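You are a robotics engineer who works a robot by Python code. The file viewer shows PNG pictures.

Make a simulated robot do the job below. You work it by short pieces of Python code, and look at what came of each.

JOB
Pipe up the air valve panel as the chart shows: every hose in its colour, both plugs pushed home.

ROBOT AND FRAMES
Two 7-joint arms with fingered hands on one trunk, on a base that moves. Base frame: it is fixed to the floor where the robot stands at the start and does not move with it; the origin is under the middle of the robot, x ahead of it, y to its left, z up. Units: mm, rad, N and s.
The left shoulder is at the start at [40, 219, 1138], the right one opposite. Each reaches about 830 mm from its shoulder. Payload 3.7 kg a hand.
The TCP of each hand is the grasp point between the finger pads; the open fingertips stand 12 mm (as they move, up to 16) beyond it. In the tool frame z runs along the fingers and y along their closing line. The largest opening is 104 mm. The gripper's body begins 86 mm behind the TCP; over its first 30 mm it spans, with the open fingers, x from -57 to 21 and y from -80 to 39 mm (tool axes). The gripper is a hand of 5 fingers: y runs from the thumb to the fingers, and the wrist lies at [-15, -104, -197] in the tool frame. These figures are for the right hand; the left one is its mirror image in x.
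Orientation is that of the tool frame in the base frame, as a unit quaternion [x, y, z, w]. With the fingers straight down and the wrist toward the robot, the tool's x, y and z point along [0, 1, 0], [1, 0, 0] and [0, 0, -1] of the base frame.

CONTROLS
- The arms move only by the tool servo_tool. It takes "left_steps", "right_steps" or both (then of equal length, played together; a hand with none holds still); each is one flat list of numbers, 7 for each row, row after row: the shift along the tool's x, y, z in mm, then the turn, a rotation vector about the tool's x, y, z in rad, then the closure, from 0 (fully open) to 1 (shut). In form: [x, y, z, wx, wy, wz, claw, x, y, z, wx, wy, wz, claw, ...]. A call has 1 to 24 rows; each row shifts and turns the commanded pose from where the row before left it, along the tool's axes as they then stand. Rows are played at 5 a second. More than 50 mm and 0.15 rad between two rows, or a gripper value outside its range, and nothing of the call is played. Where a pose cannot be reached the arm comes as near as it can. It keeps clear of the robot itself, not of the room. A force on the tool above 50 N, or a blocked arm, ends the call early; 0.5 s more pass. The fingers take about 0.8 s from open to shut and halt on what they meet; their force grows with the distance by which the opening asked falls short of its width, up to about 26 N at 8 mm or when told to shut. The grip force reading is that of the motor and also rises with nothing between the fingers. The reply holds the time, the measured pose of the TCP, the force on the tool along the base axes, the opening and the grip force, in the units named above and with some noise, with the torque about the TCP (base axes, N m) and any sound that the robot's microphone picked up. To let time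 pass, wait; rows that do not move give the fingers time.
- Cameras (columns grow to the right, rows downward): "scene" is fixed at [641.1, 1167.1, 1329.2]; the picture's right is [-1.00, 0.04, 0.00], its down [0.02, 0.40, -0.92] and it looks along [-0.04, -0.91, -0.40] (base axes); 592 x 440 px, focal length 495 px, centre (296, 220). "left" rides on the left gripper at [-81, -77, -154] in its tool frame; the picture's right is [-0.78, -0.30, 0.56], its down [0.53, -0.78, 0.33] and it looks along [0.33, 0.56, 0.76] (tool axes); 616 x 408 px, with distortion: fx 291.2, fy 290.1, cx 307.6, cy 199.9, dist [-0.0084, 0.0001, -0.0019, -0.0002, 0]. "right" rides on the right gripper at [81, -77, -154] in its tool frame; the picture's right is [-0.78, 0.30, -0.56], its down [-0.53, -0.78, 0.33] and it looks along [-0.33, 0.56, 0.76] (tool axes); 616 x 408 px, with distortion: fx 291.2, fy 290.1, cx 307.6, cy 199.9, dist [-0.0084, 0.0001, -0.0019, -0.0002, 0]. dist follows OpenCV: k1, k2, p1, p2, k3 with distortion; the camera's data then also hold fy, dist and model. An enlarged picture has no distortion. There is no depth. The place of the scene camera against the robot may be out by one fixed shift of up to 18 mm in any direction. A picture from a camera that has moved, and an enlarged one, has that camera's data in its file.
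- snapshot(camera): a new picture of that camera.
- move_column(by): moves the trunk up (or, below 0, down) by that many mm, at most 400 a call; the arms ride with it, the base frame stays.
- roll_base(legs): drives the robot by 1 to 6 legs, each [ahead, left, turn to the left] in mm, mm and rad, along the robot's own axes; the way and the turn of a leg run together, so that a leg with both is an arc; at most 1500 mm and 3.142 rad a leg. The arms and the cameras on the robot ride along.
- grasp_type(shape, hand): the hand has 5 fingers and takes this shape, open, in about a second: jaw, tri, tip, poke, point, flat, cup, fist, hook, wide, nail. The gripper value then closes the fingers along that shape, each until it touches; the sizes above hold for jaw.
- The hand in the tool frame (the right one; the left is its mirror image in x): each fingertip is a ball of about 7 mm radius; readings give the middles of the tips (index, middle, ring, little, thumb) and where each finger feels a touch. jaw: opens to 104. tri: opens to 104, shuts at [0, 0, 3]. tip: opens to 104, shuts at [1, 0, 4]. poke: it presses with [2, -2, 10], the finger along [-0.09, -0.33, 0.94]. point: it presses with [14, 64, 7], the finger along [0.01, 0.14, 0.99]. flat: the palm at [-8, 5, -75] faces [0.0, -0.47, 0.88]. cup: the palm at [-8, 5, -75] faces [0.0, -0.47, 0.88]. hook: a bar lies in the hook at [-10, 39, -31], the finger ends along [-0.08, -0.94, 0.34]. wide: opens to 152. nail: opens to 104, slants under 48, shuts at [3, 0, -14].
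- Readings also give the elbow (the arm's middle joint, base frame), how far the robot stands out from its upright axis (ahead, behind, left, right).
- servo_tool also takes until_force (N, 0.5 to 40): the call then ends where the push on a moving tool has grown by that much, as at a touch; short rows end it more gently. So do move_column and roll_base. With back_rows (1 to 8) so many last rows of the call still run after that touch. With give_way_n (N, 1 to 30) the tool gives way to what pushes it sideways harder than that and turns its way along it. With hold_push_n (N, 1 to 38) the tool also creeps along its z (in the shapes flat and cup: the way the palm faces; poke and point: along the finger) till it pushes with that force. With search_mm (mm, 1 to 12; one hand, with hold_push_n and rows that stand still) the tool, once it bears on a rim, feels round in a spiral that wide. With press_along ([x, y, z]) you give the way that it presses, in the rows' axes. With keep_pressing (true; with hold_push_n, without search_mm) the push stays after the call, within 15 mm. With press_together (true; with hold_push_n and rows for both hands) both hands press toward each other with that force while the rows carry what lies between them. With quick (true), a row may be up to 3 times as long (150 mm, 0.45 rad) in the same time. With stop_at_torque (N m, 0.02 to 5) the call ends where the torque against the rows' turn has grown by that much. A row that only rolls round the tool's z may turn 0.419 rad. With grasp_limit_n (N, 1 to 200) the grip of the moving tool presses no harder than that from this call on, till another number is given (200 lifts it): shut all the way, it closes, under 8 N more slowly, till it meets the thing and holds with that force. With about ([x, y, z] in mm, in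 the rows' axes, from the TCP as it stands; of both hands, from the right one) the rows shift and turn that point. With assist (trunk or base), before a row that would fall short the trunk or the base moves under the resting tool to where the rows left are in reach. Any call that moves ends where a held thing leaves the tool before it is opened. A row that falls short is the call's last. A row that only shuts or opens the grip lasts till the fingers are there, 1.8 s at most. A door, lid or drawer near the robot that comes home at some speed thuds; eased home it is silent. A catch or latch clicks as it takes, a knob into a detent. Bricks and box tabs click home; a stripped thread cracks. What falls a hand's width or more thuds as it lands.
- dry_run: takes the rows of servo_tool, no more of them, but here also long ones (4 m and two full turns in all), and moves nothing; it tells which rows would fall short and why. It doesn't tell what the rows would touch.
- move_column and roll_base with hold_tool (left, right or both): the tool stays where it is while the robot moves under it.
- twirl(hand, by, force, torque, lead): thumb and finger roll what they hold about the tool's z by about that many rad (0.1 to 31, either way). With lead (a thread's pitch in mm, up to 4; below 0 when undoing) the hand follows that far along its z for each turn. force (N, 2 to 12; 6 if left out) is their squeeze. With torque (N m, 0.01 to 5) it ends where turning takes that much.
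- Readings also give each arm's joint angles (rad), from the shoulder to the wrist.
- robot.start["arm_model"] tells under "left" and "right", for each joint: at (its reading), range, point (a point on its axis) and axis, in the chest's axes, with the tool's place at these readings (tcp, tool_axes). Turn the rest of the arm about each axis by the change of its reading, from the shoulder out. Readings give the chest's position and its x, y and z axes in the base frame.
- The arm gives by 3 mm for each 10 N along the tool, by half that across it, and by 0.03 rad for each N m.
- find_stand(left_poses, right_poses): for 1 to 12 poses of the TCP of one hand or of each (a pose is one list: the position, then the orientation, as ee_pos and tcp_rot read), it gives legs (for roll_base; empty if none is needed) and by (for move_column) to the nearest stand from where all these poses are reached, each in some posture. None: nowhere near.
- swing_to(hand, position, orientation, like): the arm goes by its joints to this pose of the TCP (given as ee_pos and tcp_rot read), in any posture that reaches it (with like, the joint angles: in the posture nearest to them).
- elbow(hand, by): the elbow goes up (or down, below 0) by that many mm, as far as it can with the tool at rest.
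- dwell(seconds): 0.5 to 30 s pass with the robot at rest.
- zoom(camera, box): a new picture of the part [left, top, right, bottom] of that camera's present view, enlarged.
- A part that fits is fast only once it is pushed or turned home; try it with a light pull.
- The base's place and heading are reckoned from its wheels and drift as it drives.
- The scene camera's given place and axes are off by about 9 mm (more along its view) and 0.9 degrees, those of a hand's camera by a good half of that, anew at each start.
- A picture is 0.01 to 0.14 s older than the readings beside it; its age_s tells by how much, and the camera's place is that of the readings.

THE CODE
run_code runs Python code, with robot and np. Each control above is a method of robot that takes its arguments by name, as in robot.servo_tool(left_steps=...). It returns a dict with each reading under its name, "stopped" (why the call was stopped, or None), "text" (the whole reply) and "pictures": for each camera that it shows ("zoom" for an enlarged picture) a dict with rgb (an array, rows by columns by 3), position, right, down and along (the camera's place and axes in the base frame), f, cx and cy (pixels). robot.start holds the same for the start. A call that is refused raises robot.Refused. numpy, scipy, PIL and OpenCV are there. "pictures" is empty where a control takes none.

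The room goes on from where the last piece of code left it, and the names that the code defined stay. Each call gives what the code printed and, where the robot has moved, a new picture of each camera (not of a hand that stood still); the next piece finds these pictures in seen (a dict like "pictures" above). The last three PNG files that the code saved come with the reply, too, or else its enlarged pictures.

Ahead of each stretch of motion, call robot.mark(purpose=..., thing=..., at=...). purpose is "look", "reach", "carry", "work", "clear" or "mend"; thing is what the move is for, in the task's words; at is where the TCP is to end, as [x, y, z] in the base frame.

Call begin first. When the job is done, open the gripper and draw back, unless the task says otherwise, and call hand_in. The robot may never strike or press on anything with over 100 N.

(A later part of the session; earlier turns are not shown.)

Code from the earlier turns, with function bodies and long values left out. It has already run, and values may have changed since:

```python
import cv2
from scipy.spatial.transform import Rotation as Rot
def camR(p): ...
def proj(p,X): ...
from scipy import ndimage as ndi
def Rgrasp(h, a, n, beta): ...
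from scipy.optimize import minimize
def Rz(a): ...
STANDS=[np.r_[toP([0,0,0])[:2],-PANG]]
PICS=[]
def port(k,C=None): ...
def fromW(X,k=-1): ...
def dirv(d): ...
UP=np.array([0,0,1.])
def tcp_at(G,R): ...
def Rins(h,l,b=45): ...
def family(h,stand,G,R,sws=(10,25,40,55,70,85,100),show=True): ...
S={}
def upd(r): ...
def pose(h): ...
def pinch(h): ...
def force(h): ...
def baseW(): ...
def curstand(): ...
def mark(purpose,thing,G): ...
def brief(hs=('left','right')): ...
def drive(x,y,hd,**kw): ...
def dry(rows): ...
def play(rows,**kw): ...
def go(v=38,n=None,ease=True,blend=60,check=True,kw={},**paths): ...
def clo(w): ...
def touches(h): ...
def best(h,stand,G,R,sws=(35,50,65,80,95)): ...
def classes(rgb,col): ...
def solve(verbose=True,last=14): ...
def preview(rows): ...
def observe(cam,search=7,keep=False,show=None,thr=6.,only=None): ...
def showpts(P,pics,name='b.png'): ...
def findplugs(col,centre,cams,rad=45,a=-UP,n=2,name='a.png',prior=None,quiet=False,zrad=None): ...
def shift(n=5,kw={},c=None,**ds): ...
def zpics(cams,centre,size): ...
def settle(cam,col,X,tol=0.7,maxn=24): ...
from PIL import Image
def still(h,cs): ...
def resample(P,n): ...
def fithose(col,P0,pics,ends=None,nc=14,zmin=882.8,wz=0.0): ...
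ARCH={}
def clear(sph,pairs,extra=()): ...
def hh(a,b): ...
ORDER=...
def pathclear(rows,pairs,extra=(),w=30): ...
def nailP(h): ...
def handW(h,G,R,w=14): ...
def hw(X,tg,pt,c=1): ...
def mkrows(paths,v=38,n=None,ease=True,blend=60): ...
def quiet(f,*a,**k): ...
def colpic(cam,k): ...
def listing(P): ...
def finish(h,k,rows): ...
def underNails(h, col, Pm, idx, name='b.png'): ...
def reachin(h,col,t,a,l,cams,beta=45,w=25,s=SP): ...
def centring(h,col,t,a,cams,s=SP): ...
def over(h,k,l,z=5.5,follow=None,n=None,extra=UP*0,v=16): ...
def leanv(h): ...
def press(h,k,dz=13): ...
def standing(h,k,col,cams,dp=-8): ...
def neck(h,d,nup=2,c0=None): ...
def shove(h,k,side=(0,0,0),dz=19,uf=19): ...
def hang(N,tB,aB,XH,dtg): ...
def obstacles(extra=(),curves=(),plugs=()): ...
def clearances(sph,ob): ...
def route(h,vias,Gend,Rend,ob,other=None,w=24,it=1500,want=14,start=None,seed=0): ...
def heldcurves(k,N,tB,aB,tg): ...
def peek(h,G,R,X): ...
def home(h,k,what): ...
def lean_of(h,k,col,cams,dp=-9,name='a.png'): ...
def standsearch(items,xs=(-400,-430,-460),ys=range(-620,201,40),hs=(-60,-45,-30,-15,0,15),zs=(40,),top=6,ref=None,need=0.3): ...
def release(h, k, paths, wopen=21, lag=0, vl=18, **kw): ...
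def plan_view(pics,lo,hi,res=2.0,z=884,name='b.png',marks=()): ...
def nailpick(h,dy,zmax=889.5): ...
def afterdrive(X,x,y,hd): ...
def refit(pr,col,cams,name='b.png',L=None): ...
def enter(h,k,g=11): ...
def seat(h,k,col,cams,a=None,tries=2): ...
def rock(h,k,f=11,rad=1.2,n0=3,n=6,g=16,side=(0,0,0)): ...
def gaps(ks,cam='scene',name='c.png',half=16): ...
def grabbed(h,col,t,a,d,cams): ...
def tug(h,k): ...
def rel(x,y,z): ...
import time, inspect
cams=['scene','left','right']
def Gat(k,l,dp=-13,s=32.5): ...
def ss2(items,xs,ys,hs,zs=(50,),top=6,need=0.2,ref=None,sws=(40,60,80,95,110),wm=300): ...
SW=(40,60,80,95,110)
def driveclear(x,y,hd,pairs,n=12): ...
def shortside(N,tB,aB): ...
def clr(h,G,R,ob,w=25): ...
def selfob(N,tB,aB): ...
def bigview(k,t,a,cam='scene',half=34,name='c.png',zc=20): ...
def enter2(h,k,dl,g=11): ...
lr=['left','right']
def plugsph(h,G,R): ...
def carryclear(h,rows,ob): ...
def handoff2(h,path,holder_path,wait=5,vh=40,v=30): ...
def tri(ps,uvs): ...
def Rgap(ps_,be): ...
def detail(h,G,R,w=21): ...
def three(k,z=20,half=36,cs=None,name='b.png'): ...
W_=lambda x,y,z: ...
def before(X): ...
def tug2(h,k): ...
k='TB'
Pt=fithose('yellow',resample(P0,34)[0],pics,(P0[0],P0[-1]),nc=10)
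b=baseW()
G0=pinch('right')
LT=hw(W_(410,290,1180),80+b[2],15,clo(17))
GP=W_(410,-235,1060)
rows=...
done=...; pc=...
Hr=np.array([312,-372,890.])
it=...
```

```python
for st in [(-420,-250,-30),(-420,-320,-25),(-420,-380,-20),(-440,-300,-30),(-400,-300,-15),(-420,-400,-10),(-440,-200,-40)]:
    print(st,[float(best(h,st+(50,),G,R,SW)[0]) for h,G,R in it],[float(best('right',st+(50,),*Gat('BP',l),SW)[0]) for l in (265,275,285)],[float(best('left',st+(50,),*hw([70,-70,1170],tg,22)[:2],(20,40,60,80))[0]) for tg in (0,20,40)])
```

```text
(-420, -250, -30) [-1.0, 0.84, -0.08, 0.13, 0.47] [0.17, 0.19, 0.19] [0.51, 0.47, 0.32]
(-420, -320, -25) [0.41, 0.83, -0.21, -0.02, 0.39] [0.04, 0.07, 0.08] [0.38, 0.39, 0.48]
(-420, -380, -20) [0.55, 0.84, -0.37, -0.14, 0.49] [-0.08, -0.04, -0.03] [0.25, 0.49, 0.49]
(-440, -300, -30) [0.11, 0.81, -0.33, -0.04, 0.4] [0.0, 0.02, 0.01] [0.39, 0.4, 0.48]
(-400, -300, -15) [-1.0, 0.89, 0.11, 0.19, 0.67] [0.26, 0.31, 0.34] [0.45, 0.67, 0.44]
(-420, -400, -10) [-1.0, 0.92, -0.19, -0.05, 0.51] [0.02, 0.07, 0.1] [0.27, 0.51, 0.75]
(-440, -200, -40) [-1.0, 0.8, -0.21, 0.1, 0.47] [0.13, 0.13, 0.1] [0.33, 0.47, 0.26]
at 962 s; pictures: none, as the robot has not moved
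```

```python
o=ss2(it[2:],(-410,-440,-470),range(-330,1,30),(-25,-15,-5,5),top=6,need=0.25,wm=700,ref=(-420,-340,-24))
tgt=(-425,-345,-24); oo=driveclear(*tgt,done); print(oo)
if oo['left'][1][1][0]>25:
    mark('reach','red hose BP-M3',hw(Hr+UP*8,135,0)[0]); r=drive(*tgt); print(r['stopped']); brief()
    p=zpics(['right'],[340,-340,890],200)[0]; p2=zpics(['left'],[340,-340,890],200)[0]; Image.fromarray(np.vstack([p['rgb'],cv2.resize(p2['rgb'],p['rgb'].shape[1::-1])])).save('b.png')
```

```text
(-190, -470, -270, 5, 50, [(0.58, 80), (0.6, 60), (0.7, 60)])
   (-145, -470, -210, -5, 50, [(0.52, 80), (0.62, 80), (0.79, 60)])
   (-143, -470, -240, 5, 50, [(0.67, 80), (0.55, 80), (0.74, 60)])
   (-142, -470, -300, 5, 50, [(0.48, 80), (0.53, 80), (0.65, 60)])
   (-137, -470, -180, -5, 50, [(0.61, 80), (0.55, 80), (0.81, 60)])
   (-137, -440, -300, 5, 50, [(0.51, 80), (0.52, 80), (0.67, 60)])
{'left': [('plug', (182, 'CP')), ('hose', (70, 'CP')), ('panel', 239), array([  73., -246., 1163.])], 'right': [('plug', (301, 'CB')), ('hose', (308, 'CB')), ('panel', 174), array([-146., -726., 1061.])]}
base [-428.68 -340.64  -24.91]
None
left G [  70.4 -254.3 1164. ] F [ 0.3 -0.1 -0.1] w 17.8 gf 0.1 elb [-224.   70. 1394.] q [ 0.23  2.29 -0.04  2.28  1.69 -0.49  0.73]
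right G [-159.  -728.6 1060.5] F [ 0.1 -0.1  0.5] w 30.0 gf 0.0 elb [-611. -848. 1192.] q [ 1.    1.59 -0.99  2.17  1.88 -0.63  0.67]
at 965 s; pictures: scene, right, left, b.png
```

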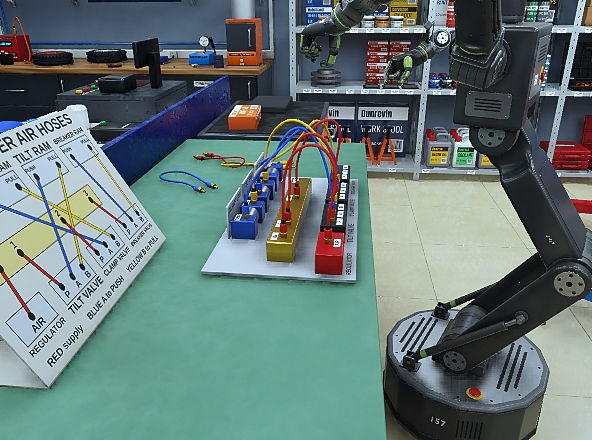

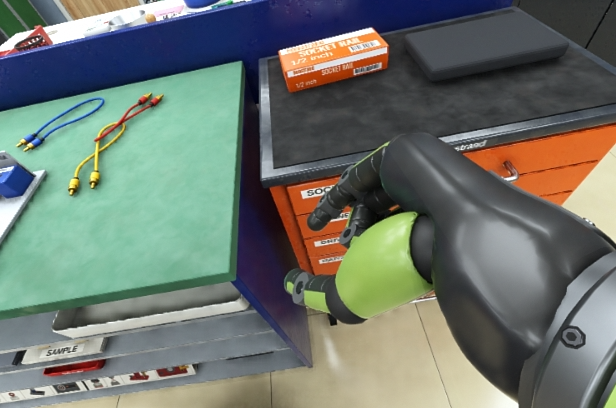

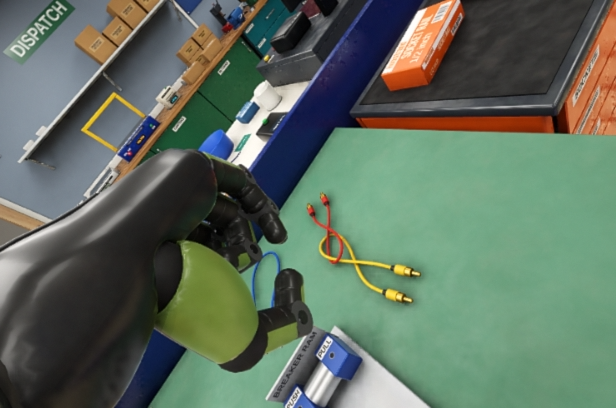

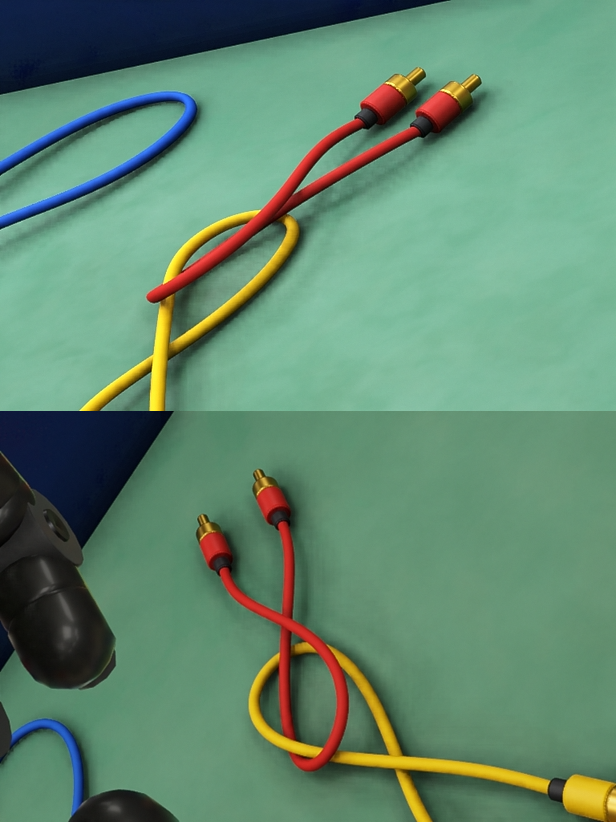

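```python
sc2=p2['rgb'].shape[1]/616.; print(p['rgb'].shape,p2['rgb'].shape)
def atz(pp,uv,z):
    d=camR(pp).T@np.array([(uv[0]-pp['cx'])/pp['f'],(uv[1]-pp['cy'])/pp['f'],1]); return pp['position']+d*(z-pp['position'][2])/d[2]
Lpts=[(222,566),(235,590),(250,602),(295,625),(330,660),(341,705),(333,745),(310,764),(290,745),(285,690),(288,620),(288,560),(281,520)]
mr=ndi.gaussian_filter(classes(p['rgb'],'red')[1],1.5); P0=[]
for uv in Lpts:
    zs=np.arange(882,925,1.); X=np.array([atz(p2,(uv[0],uv[1]-411),z) for z in zs]); q=proj(p,X); v=ndi.map_coordinates(mr,[q[:,1],q[:,0]],order=1); good=zs[v>0.6*v.max()]
    print(uv,good.min(),good.max(),round(v.max(),2)); P0.append(X[v.argmax()])
print(np.round(P0))
```

```text
(411, 616, 3) (411, 616, 3)
(222, 566) 882.0 892.0 0.67
(235, 590) 890.0 895.0 1.0
(250, 602) 892.0 897.0 1.0
(295, 625) 891.0 901.0 1.0
(330, 660) 899.0 905.0 1.0
(341, 705) 898.0 904.0 1.0
(333, 745) 895.0 901.0 1.0
(310, 764) 886.0 893.0 1.0
(290, 745) 882.0 886.0 1.0
(285, 690) 883.0 889.0 1.0
(288, 620) 888.0 900.0 1.0
(288, 560) 889.0 913.0 1.0
(281, 520) 889.0 915.0 0.78
[[ 411. -345.  891.]
 [ 390. -336.  893.]
 [ 374. -333.  895.]
 [ 337. -332.  897.]
 [ 302. -324.  901.]
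 [ 283. -309.  901.]
 [ 278. -292.  898.]
 [ 290. -281.  890.]
 [ 314. -284.  882.]
 [ 332. -305.  885.]
 [ 342. -333.  897.]
 [ 370. -361.  892.]
 [ 365. -372.  914.]]
at 965 s; pictures: none, as the robot has not moved
```

```python
zs=[888,892,894,898,902,901,898,889,883,886,891,890,888]
P0=np.array([atz(p2,(uv[0],uv[1]-411),z) for uv,z in zip(Lpts,zs)])
Pr4=fithose('red',resample(P0,34)[0],[p,p2],(P0[0],P0[-1]),nc=14); showpts(Pr4,[p,p2],'a.png'); listing(Pr4)
Ly=[(550,790),(480,770),(400,762),(330,757),(280,745),(255,712),(266,670),(300,648),(340,658),(378,710),(400,765),(420,815)]
Y0=np.array([atz(p2,(uv[0],uv[1]-411),z) for uv,z in zip(Ly,[888,888,890,890,890,886,884,883,883,883,883,884])]); print(Y0.round())
pv=plan_view([p2],(240,-400),(460,-240),res=3,z=890,name='b.png',marks=[Pr4])
```

```text
length 325
0:(415,-345,888)152 1:(406,-341,890)156 2:(397,-337,891)162 3:(388,-335,892)168 4:(378,-333,894)173 5:(368,-332,895)176 6:(358,-332,896)179 7:(349,-332,897)179 8:(339,-331,898)177 9:(329,-331,899)173 10:(319,-329,900)169 11:(310,-327,901)163 12:(301,-323,901)154 13:(292,-318,901)141 14:(285,-311,900)125 15:(281,-302,898)103 16:(281,-293,896)79 17:(285,-284,893)49 18:(293,-280,889)10 19:(302,-281,887)340 20:(310,-286,886)328 21:(318,-292,885)321 22:(326,-298,885)315 23:(332,-306,886)309 24:(338,-314,887)304 25:(343,-322,888)302 26:(348,-330,890)302 27:(354,-338,890)304 28:(359,-347,891)306 29:(365,-354,891)310 30:(372,-362,891)314 31:(379,-369,890)319 32:(387,-375,889)325 33:(395,-380,888)329
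[[ 186. -318.  888.]
 [ 216. -313.  888.]
 [ 250. -301.  890.]
 [ 283. -288.  890.]
 [ 311. -281.  890.]
 [ 340. -289.  886.]
 [ 350. -309.  884.]
 [ 340. -326.  883.]
 [ 315. -330.  883.]
 [ 280. -316.  883.]
 [ 254. -300.  883.]
 [ 233. -287.  884.]]
Traceback (most recent call last):
  File "code362", line 6, in <module>
    pv=plan_view([p2],(240,-400),(460,-240),res=3,z=890,name='b.png',marks=[Pr4])
  File "code214", line 7, in plan_view
    for y in range(int(np.ceil(lo[1]/50))*50,int(hi[1]),50): j=int((hi[1]-y)*res); out[::4,j]=255; cv2.putText(out,str(y),(j+2,11),0,.4,(255,255,255),1)
                                                                                   ~~~^^^^^^^
IndexError: index 480 is out of bounds for axis 1 with size 480
at 965 s; pictures: a.png
```

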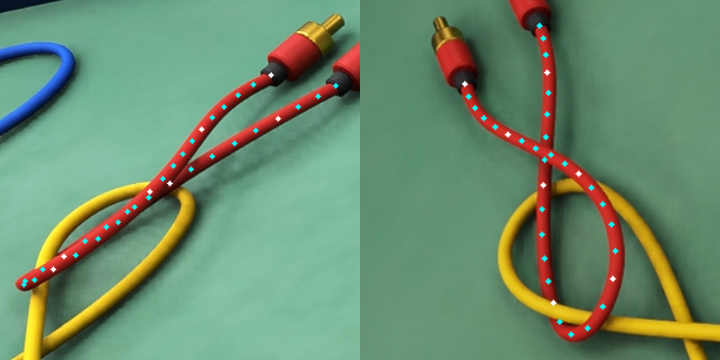

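```python
H=(Pr4[12]+Pr4[13])/2; tg=142; print(H,best('left',curstand(),*hw(H,tg,0)[:2],SW))
path=[hw(H+[-30,10,130],tg-25,0,clo(17)),hw(H+UP*22,tg,0,clo(17))]
rows=mkrows({'left':path},v=42)
lift=[hw([315,-295,975],125,3),hw([335,-290,1060],100,8),hw([335,-290,1150],75,14)]
full=mkrows({'left':path+[hw(H+UP*2,tg,0)]+lift},v=45); print(len(rows['left']),dry(rows),'|',dry(full))
if dry(full).startswith('every'):
    mark('reach','red hose BP-M3',hw(H+UP*2,tg,0)[0]); r=play(rows); print(r['stopped']); brief(['left'])
    pics=zpics(['left','right'],H,110); Q0=Pr4[7:17]
    ms=[ndi.gaussian_filter(classes(q['rgb'],'red')[1],2.0) for q in pics]; Y=pose('left')[1][:,1]; best_=[]
    for dy in np.arange(-10,10.1,.5):
        for dz in np.arange(-10,10.1,.5):
            X=resample(Pr4[10:15],12)[0]+Y*dy+UP*dz; best_.append((sum(ndi.map_coordinates(m_,proj(q,X).T[::-1],order=1).mean() for q,m_ in zip(pics,ms)),dy,dz))
    sc_,dy,dz=max(best_); H2=H+Y*dy+UP*dz; print(sc_,dy,dz,H2,nailP('left')); showpts(Pr4[8:17]+Y*dy+UP*dz,pics,'b.png')
```

```text
[ 296.45 -320.58  901.05] (0.58, 110)
15 left hand would fall short: row 11, 12, 13, 14, 15 (row 11: joint 1, 2 at its end (1 is at the shoulder); short by 6.0 mm and 0.017 rad; another posture of the arm reaches the last pose; with assist the robot looks for a place from which the rows are in reach) | left hand would fall short: row 10, 11, 12, 13 (row 10: joint 1, 2 at its end (1 is at the shoulder); short by 9.0 mm and 0.035 rad; another posture of the arm reaches the last pose; with assist the robot looks for a place from which the rows are in reach)
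at 965 s; pictures: scene
```

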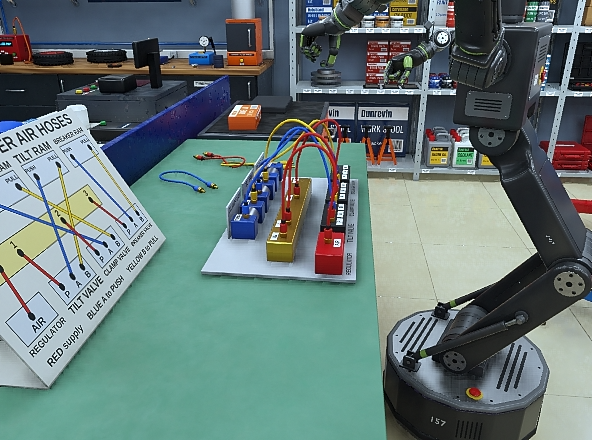

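```python
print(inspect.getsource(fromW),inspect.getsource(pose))
G_,R_,_=hw(H+[-15,5,105],tg-12,0); fam=family('left',curstand(),G_,R_,(95,110))
Pb=fromW(tcp_at(G_,R_)); Rb=np.c_[[fromW(R_[:,i])-fromW(np.zeros(3)) for i in range(3)]].T; Rb/=np.linalg.norm(Rb,axis=0)
print(Pb,Rot.from_matrix(Rb).as_quat()); Pn,Rn=pose('left'); print(fromW(Pn),S['left_ee_pos'] if 'left_ee_pos' in S else [k_ for k_ in S if 'left' in k_])
```

```text
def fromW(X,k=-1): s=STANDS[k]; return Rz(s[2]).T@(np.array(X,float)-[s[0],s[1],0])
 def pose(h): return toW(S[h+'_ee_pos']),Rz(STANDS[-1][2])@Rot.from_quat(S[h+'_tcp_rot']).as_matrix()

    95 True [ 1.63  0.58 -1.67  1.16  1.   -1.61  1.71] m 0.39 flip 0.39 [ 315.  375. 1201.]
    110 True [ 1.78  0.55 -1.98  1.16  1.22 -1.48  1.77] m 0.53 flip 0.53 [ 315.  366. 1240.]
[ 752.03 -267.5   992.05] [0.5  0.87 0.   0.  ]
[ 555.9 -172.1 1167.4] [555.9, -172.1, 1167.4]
at 965 s; pictures: none, as the robot has not moved
```

```python
mark('reach','red hose BP-M3',hw(H+UP*2,tg,0)[0])
Rb=Rz(STANDS[-1][2]).T@R_
r=upd(robot.swing_to(hand='left',position=[float(x) for x in Pb],orientation=[float(x) for x in Rot.from_matrix(Rb).as_quat()],like=[1.65,0.58,-1.7,1.16,1.02,-1.6,1.71])); print(r['stopped']); brief(['left'])
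r=go(left=[hw(H+UP*22,tg,0,clo(17))],v=30)
pics=zpics(['left','right'],H,110)
ms=[ndi.gaussian_filter(classes(q['rgb'],'red')[1],2.0) for q in pics]; Y=pose('left')[1][:,1]; best_=[]
for dy in np.arange(-10,10.1,.5):
    for dz in np.arange(-10,10.1,.5):
        X=resample(Pr4[10:15],12)[0]+Y*dy+UP*dz; best_.append((sum(ndi.map_coordinates(ndi.gaussian_filter(m_,0) if 0 else m_,proj(q,X).T[::-1],order=1).mean() for q,m_ in zip(pics,ms)),dy,dz))
B_=np.array(best_); sel=B_[B_[:,0]>B_[:,0].max()-0.12]; dy,dz=sel[:,1:].mean(0); H2=H+Y*dy+UP*dz; print(B_[:,0].max(),np.ptp(sel[:,1:],axis=0),dy,dz,H2,nailP('left')); showpts(Pr4[8:17]+Y*dy+UP*dz,pics,'b.png')
```

```text
None
left G [ 281.2 -314.4  989.9] F [-0.3 -0.2  0.1] w 17.8 gf 0.0 elb [  15. -132. 1195.] q [ 1.61  0.58 -1.63  1.16  0.97 -1.63  1.69]
left joints allow a turn about the tool's z of: [2.269, -0.349]
left G [ 293.1 -317.8  903.6] F [ 0.1 -0.4 -0.2] w 17.8 gf 0.1 elb [  13. -179. 1148.] q [ 1.45  0.43 -1.62  0.87  0.92 -1.58  1.83]
1.5457217693328857 [5.  4.5] 2.2195121951219514 -1.3780487804878048 [ 297.82 -318.83  899.67] [ 295.46 -319.59  921.1 ]
at 970 s; pictures: scene, left, b.png
```

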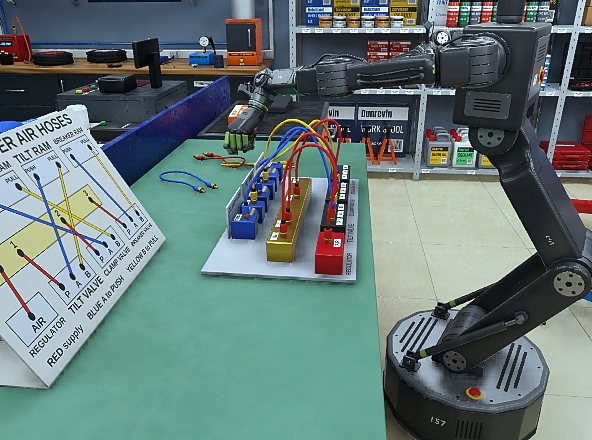

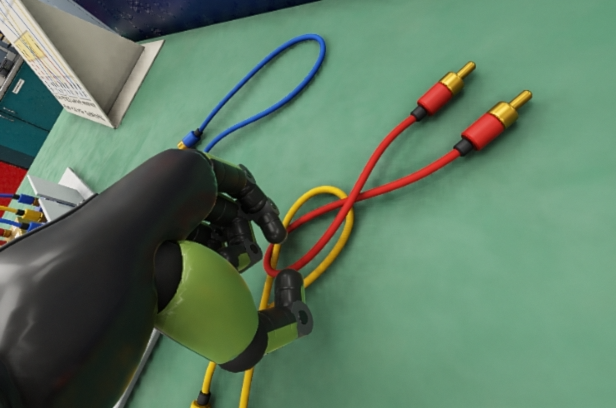

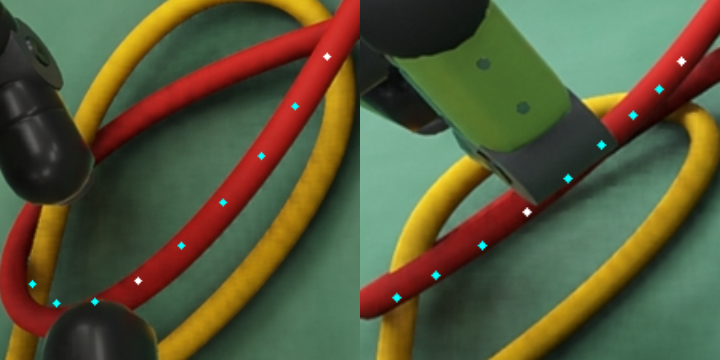

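```python
ps=zpics(['scene'],H,110)[0]; allp=[pics[0],pics[1],p2,ps]; ms=[ndi.gaussian_filter(classes(q['rgb'],'red')[1],sg) for q,sg in zip(allp,(7,6,3.5,6))]
X0=resample(Pr4[8:18],30)[0]
for use in ([0,1],[0,2],[0,1,2],[0,1,2,3]):
    f_=lambda d:-sum(ndi.map_coordinates(ms[i],proj(allp[i],X0+d).T[::-1],order=1).mean() for i in use)
    o=minimize(f_,np.zeros(3),method='Nelder-Mead',options=dict(initial_simplex=np.r_[np.zeros((1,3)),np.eye(3)*2])); print(use,o.x.round(1),round(o.fun,2))
    if use==[0,1,2]: dH=o.x
showpts(Pr4[8:18]+dH,allp,'b.png')
```

```text
[0, 1] [-0.5  0.5  1. ] -1.38
[0, 2] [-1.5  0.6  1.3] -1.62
[0, 1, 2] [-1.2  0.4  1.1] -2.28
[0, 1, 2, 3] [-1.4  0.4  1.3] -2.83
at 970 s; pictures: b.png
```

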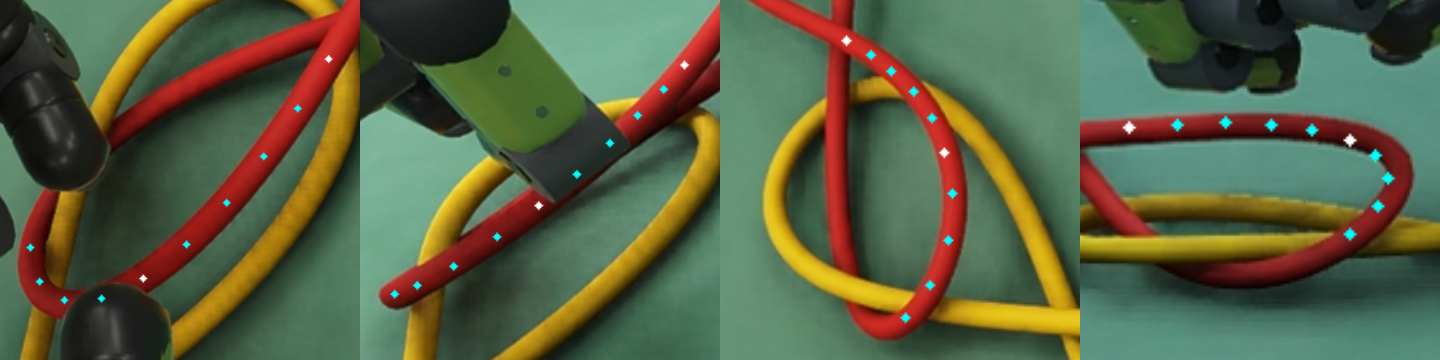

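```python
H2=H+dH; N=nailP('left'); Y=pose('left')[1][:,1]; d=Y*((H2-N)@Y)+UP*(H2[2]+1.0-N[2]); r=shift(3,left=d); print(nailP('left').round(1),force('left').round(1))
r=play(still('left',[1,1,1,1]),grasp_limit_n=5); brief(['left']); print(touches('left'))
q=zpics(['left'],nailP('left'),60)[0]; q2=zpics(['scene'],nailP('left'),60)[0]; Image.fromarray(np.vstack([q['rgb'],cv2.resize(q2['rgb'],q['rgb'].shape[1::-1])])).save('b.png')
```

```text
[ 293.4 -321.1  903.7] [ 1.3 -0.2 -0.5]
left joints allow a turn about the tool's z of: [2.269, -0.349]
left G [ 290.9 -319.2  886.2] F [-0.8  0.5 -0.2] w 0.0 gf 5.0 elb [  12. -182. 1142.] q [ 1.42  0.42 -1.65  0.85  0.93 -1.54  1.85]
['left_fingertips: [[-5.0, 3.1, -13.0], [8.9, -3.2, -54.1], [25.2, -7.2, -61.0], [35.6, -6.3, -67.1], [-2.9, -13.3, -15.5]]']
at 974 s; pictures: scene, left, b.png
```

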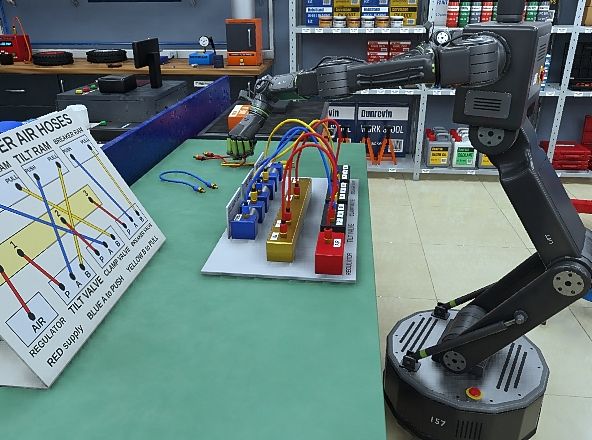

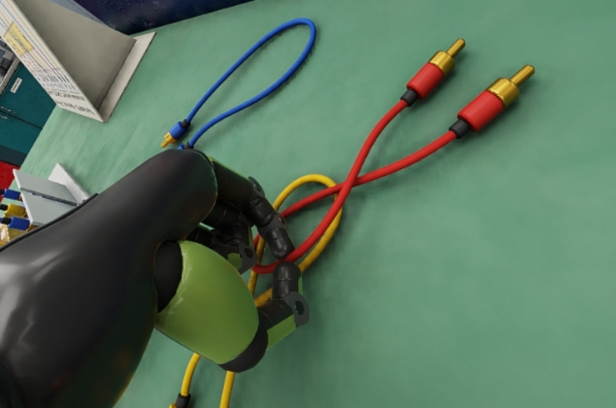

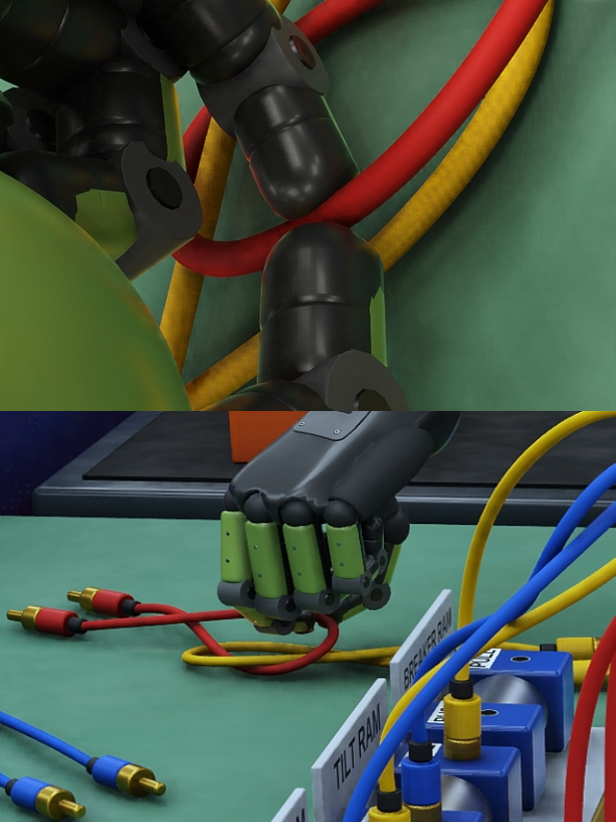

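```python
mark('carry','red hose BP-M3',hw([325,-285,1065],105,8)[0])
r=go(left=[hw([298,-316,935],140,0),hw([312,-290,985],128,3),hw([322,-285,1040],112,7)],v=20,ease=3); print(r['stopped'])
q=zpics(['right'],[330,-310,940],260)[0]; q2=zpics(['scene'],[330,-310,940],260)[0]; Image.fromarray(np.vstack([q['rgb'],cv2.resize(q2['rgb'],q['rgb'].shape[1::-1])])).save('b.png')
```

```text
left joints allow a turn about the tool's z of: [1.745, -0.873]
left G [ 325.8 -280.8 1022.8] F [-0.8 -0.1  0. ] w 0.0 gf 4.9 elb [   9.  -90. 1209.] q [ 1.65  0.71 -1.64  1.21  0.88 -1.4   1.38]
None
at 977 s; pictures: scene, left, b.png
```

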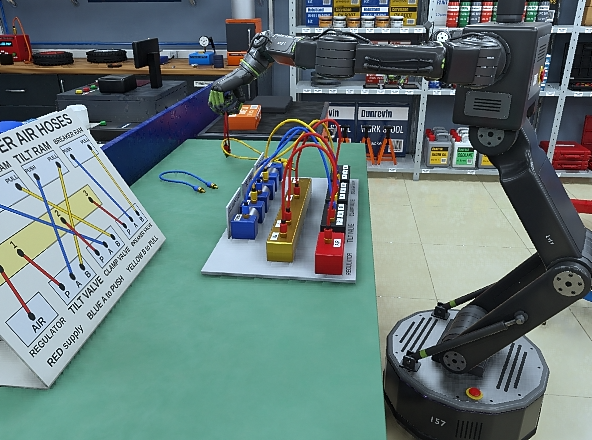

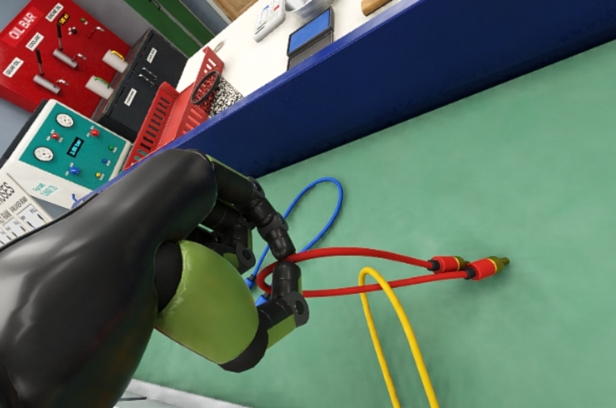

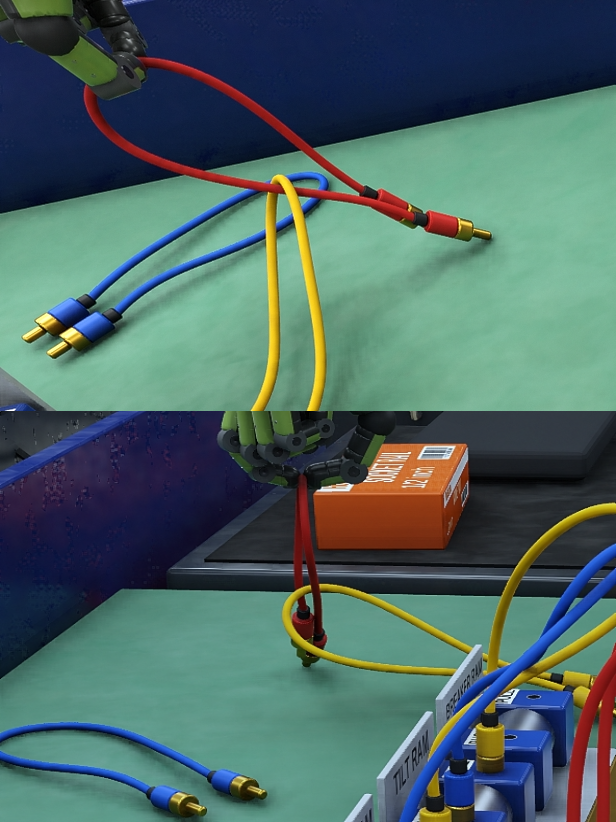

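```python
r=go(left=[hw([326,-335,1085],105,10),hw([326,-352,1175],90,14)],v=20,ease=3); print(r['stopped'])
q=zpics(['right'],[330,-340,990],330)[0]; q2=zpics(['scene'],[330,-340,990],330)[0]; Image.fromarray(np.vstack([q['rgb'],cv2.resize(q2['rgb'],q['rgb'].shape[1::-1])])).save('b.png')
```

```text
left joints allow a turn about the tool's z of: [1.396, -1.047]
left G [ 329.3 -349.  1158.4] F [ 0.4 -0.  -0.6] w 0.0 gf 5.5 elb [   6. -102. 1259.] q [ 1.84  0.66 -1.57  1.2   0.97 -1.29  1.02]
None
at 982 s; pictures: scene, left, b.png
```

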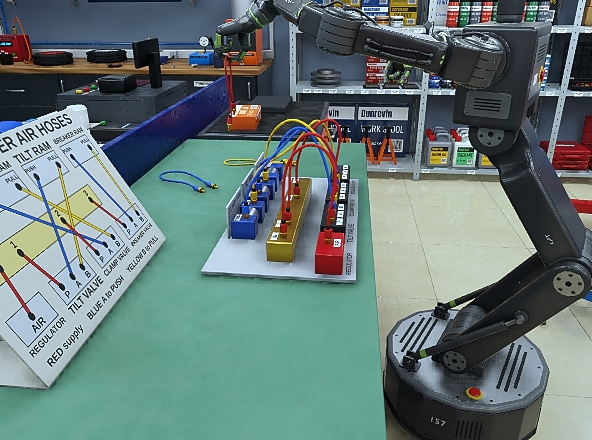

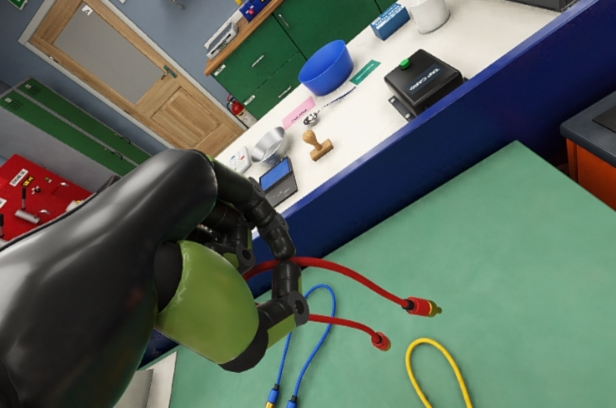

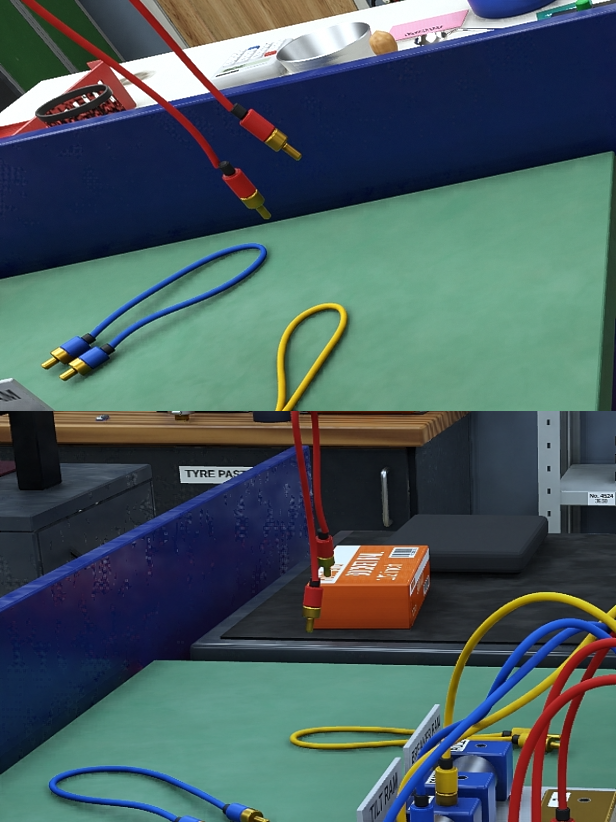

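```python
tgt=(-470,-190,-5); b=baseW(); XC=before([62,-85,1215]); tgc=20+b[2]-tgt[2]; print(XC,tgc)
r=go(left=[hw([235,-385,1208],45,19),hw(XC,tgc,22)],v=28,ease=4.5); print(r['stopped'])
N=nailP('left'); o=findplugs('red',N-UP*155,['scene','left','right'],rad=70,zrad=60); oo=driveclear(*tgt,done); print(oo)
if min(x[0][2] for x in o)>985 and oo['left'][1][1][0]>30:
    mark('carry','red hose BP-M3',afterdrive(pinch('left'),*tgt)); r=drive(*tgt,until_force=25); print(r['stopped']); brief()
    n0_=len(PICS); observe('right',14,True); observe('left',14,True); solve(); del PICS[n0_:]
    observe('right',7,True); observe('left',7,True); solve(); print(baseW(),nailP('left'))
```

```text
[ 107.28 -423.11 1215.  ] 0.08718194877803143
left joints allow a turn about the tool's z of: [1.396, -3.665]
left G [ 110.7 -430.5 1198.2] F [-0.2 -0.8 -1. ] w 0.0 gf 4.9 elb [ -12.  -29. 1219.] q [ 1.67  0.9  -1.19  1.54  2.08 -1.1  -0.47]
None
G [  72.  -427.1 1081.9] tip [  63.  -427.7 1052.2] a [-0.29 -0.02 -0.96] scores [145, 97, 602] coarse 4.32
G [ 118.  -415.5 1045.3] tip [ 120.7 -419.4 1014.7] a [ 0.09 -0.13 -0.99] scores [16, 133, 532] coarse 4.19
{'left': [('plug', (219, 'CB')), ('hose', (133, 'CB')), ('panel', 266), array([  68.,  -91., 1198.])], 'right': [('plug', (425, 'CB')), ('hose', (431, 'CB')), ('panel', 173), array([ -84., -461., 1060.])]}
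base [-469.44 -187.     -5.32]
None
left G [  66.6  -90.3 1198.8] F [ 0.1 -0.4  0.3] w 0.0 gf 4.9 elb [-182.  242. 1216.] q [ 1.67  0.9  -1.19  1.55  2.08 -1.1  -0.47]
right G [ -84.2 -462.5 1060.7] F [-0.4  0.6  0.6] w 30.0 gf 0.1 elb [-466. -729. 1191.] q [ 1.01  1.59 -0.99  2.17  1.88 -0.64  0.67]
right ports 6 offset [0.97 7.92] spread [0.22 0.48]
left ports 5 offset [2.43 7.32] spread [0.5  0.32]
left [ 6.66 -3.7   3.71 -0.49 -0.77 -0.16] +- [0.52 0.45 0.53]
right [-3.78  3.91 -0.84 -0.21 -0.62 -0.18] +- [0.33 0.32 0.51]
scene [10.18  4.21 10.51  0.07  0.98  0.08] +- [1.61 0.61 1.33]
scale 0.9882 zp 931.2 +- 0.4 stand [-509.22 -185.95    9.77] cost 66.5
(116, 'right', 5, 0.5, array([-0.44,  0.67,  0.36, -0.18,  0.42,  1.14]))
(117, 'right', 6, 0.6, array([ 0.03,  0.33, -0.04,  0.72, -0.29,  0.4 ]))
(118, 'left', 5, 0.4, array([-0.03, -0.33, -0.92, -0.13, -2.02, -0.54]))
right ports 6 offset [0.12 0.55] spread [0.19 0.27]
left ports 5 offset [ 0.82 -0.2 ] spread [0.32 0.17]
left [ 6.68 -3.74  3.71 -0.49 -0.77 -0.16] +- [0.52 0.45 0.53]
right [-3.77  3.92 -0.81 -0.21 -0.62 -0.18] +- [0.33 0.32 0.51]
scene [10.14  4.21 10.49  0.07  0.98  0.08] +- [1.61 0.61 1.33]
scale 0.9882 zp 931.2 +- 0.4 stand [-509.   -185.99    9.8 ] cost 66.5
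(116, 'right', 5, 0.5, array([-0.44,  0.68,  0.37, -0.19,  0.42,  1.15]))
(117, 'right', 6, 0.6, array([ 0.13,  0.41, -0.3 ,  0.95, -0.02,  0.21]))
(118, 'left', 5, 0.4, array([-0.13, -0.41, -0.79, -0.11, -1.93, -0.08]))
[-470.71 -191.45   -5.62] [  60.92  -92.43 1215.12]
at 999 s; pictures: scene, right, left, a.png, z.png
```

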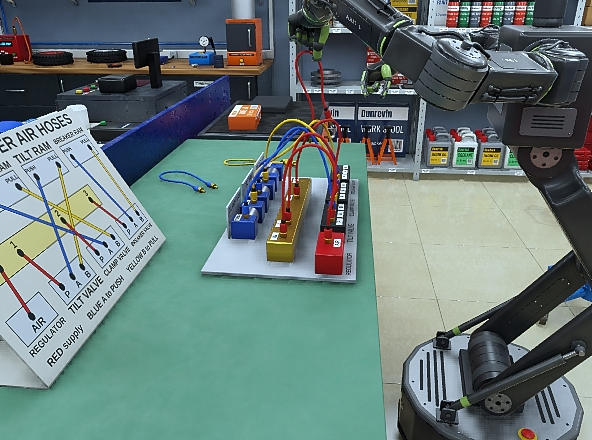

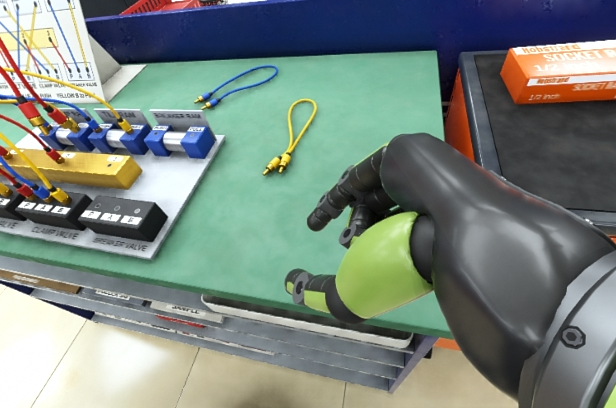

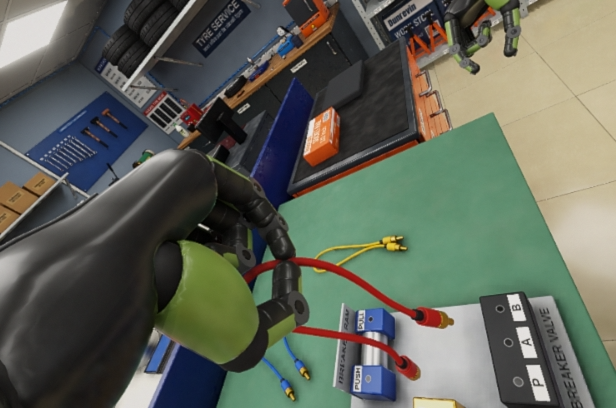

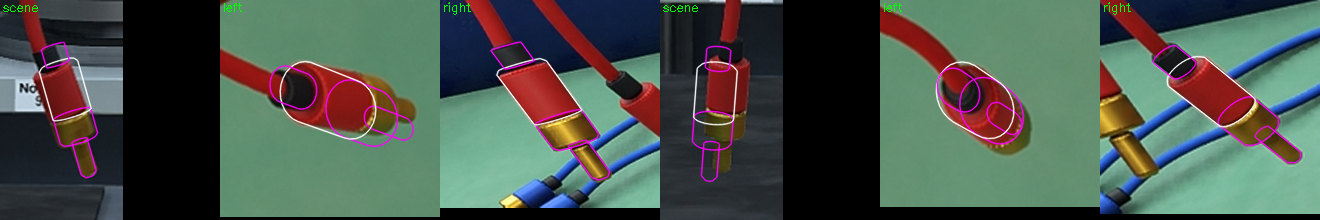

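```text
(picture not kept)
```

```python
N=nailP('left'); o=findplugs('red',N-UP*152,lr,rad=55,zrad=35)
(tA,aA,_),(tB,aB,_)=sorted(o,key=lambda x:x[0][2]); so=selfob(N,tB,aB); LH_=handW('left',pinch('left'),pose('left')[1])
for l in (270,280,290,300):
    R=Rgrasp('right',aA,dirv(l),np.radians(44)); G=tA-aA*32.5
    print(l,'short',clr('right',G,R,so,34)[:2],clr('right',G+dirv(l)*36,R,so,34)[:2],'arch',clr('right',G,R,obstacles()),'hands',hh(handW('right',G,R,25),LH_),best('right',curstand(),G,R,SW),best('right',curstand(),*Gat('M3',l),SW))
```

```text
G [  63.1  -79.  1047.5] tip [  66.3  -80.4 1016.7] a [ 0.1  -0.04 -0.99] scores [196, 509] coarse 3.72
G [  28.9 -106.3 1081. ] tip [  19.5 -112.6 1052.1] a [-0.3  -0.2  -0.93] scores [342, 612] coarse 3.54
270 short [3, -11] [30, 3] arch [57, 97, 111] hands 72 (0.65, 95) (0.55, 80)
280 short [3, -13] [33, 11] arch [59, 98, 111] hands 64 (0.66, 95) (0.55, 80)
290 short [6, -7] [37, 20] arch [62, 100, 111] hands 56 (0.65, 95) (0.52, 80)
300 short [11, 0] [42, 28] arch [65, 102, 112] hands 47 (0.61, 95) (0.46, 80)
at 999 s; pictures: a.png
```

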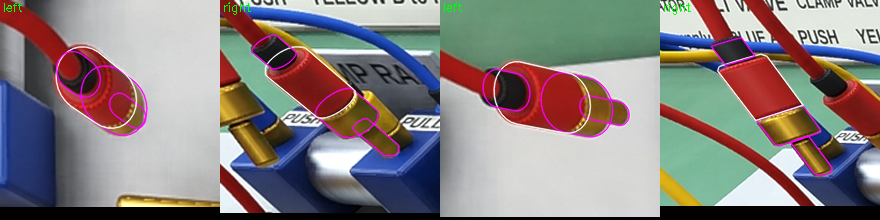

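```python
for l in (305,315,325):
    R=Rgrasp('right',aA,dirv(l),np.radians(44)); G=tA-aA*32.5
    print(l,'short',clr('right',G,R,so,32)[:2],clr('right',G+dirv(l)*36,R,so,32)[:2],'arch',clr('right',G,R,obstacles()),'hands',hh(handW('right',G,R,25),LH_),best('right',curstand(),G,R,SW))
XH=np.array([42,-72,1142.]); dN=XH-N; print('taut',np.linalg.norm(XH-port('M3')-UP*33),'drop of top now',N[2]-(tA-aA*46)[2])
so2=selfob(XH,tB+dN,aB); L2=handW('left',pinch('left')+dN,pose('left')[1])
for l in (275,285,295): 
    G,R=Gat('M3',l); print(l,clr('right',G,R,so2,16)[:2],clr('right',G+UP*18,R,so2,16)[:2],hh(handW('right',G+UP*18,R),L2),clear(handW('right',G,R,16),done))
print(clear(L2,done),min(obstacles()[0].query(np.array([tB+dN-aB*s for s in (0,20,46,80)]))[0]))
```

```text
305 short [14, 3] [44, 32] arch [66, 103, 112] hands 43 (0.58, 95)
315 short [20, 9] [49, 40] arch [67, 105, 112] hands 35 (0.49, 95)
325 short [25, 14] [55, 46] arch [65, 107, 112] hands 27 (0.34, 95)
taut 183.0840285481655 drop of top now 152.69870259701656
275 [23, 17] [18, 14] 20 {'plug': (47, 'Tpull'), 'hose': (50, 'TB'), 'panel': 14}
285 [31, 27] [28, 25] 19 {'plug': (41, 'Tpull'), 'hose': (44, 'TB'), 'panel': 14}
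295 [40, 38] [38, 35] 22 {'plug': (36, 'Tpull'), 'hose': (39, 'TB'), 'panel': 14}
{'plug': (143, 'CB'), 'hose': (64, 'CB'), 'panel': 198} 53.36364878809054
at 999 s; pictures: none, as the robot has not moved
```

```python
l=314; R=Rgrasp('right',aA,dirv(l),np.radians(44)); G=tA-aA*32.5; Gw=G+dirv(l)*36
rows=mkrows({'right':[(Gw+[15,-110,6],Rgrasp('right',aA,dirv(302),np.radians(44)),clo(26)),(Gw,R,clo(23))]},v=38); pv=preview(rows)['right']
cl_=min(min(clr('right',*a,so,32)[:2]) for a in pv); hc=min(hh(handW('right',*a),LH_) for a in pv); print(len(pv),dry(rows),pathclear(rows,done,w=32),cl_,hc)
if cl_>15 and hc>25 and dry(rows).startswith('every'):
    mark('reach','plug of red hose for M3',G); r=play(rows); print(r['stopped']); brief(['right'])
    settle('right','red',G)
    tA,aA,_=findplugs('red',G,lr,rad=15,zrad=6,n=1,name='c.png',a=aA)[0]
```

```text
14 every row is in reach {'right': [('plug', ((95, 'Tpull'), 13)), ('hose', ((78, 'TB'), 13)), ('panel', (112, 12))]} 39 47
None
right joints allow a turn about the tool's z of: [1.396, -0.524]
right G [  87.4 -104.8 1047.1] F [ 0.1 -0.3  0.2] w 25.2 gf 0.1 elb [-139. -442. 1136.] q [ 1.38  0.04 -1.09  0.89  1.77 -1.14  0.03]
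settle [0.4 1.5 1.4 0.2 2.6 0.2 1.4 0.9 0.5 0.1]
G [  66.1  -81.  1044.8] tip [  69.8  -82.4 1014.1] a [ 0.12 -0.05 -0.99] scores [375, 377] coarse 3.36
at 1009 s; pictures: scene, right, c.png
```

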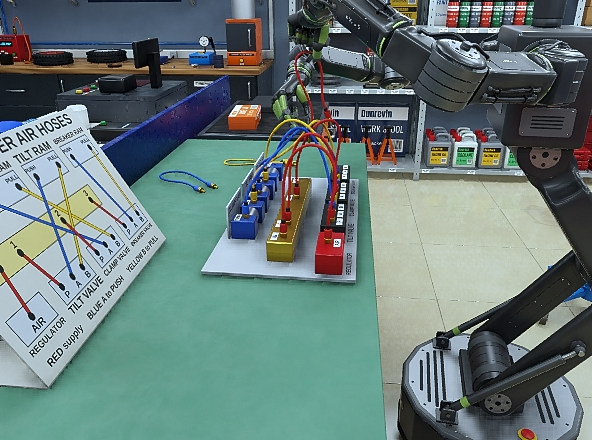

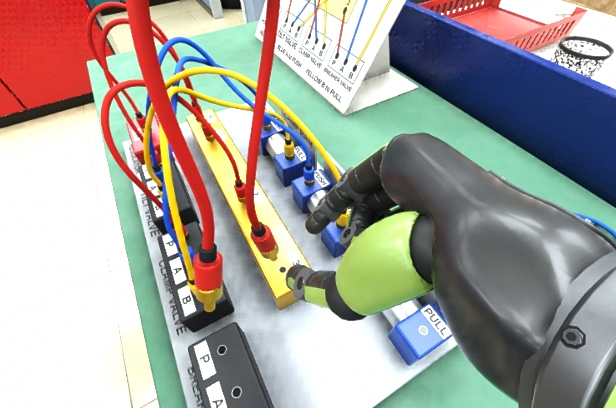

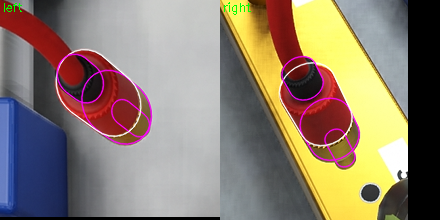

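```python
t,a,d=reachin('right','red',tA,aA,l,lr,s=32.5,beta=44,w=23)
```

```text
right joints allow a turn about the tool's z of: [1.047, -0.698]
right G [  64.1  -82.1 1046.4] F [ 0.3  1.  -0.2] w 25.2 gf 0.0 elb [-142. -445. 1127.] q [ 1.36  0.05 -1.12  1.04  1.72 -1.08  0.15]
tip [  69.2  -82.1 1015.3] a [ 0.12 -0.04 -0.99] G [  65.7  -80.8 1046. ] az 340 scores [400, 198]
stereo offsets lateral -0.1 y 2.0 along -1.0
right offset lateral -0.4 y 1.1 along 1.9 a [ 0.12 -0.05 -0.99] score 342
['right_fingertips: [[1.1, 18.9, 3.4], [-8.3, -3.3, -48.1], [-24.6, -7.2, -56.1], [-35.3, -7.9, -62.0], [-0.7, -19.9, 3.4]]']
d [0.3 0.9 0.7]
at 1011 s; pictures: scene, right, b.png, a.png
```

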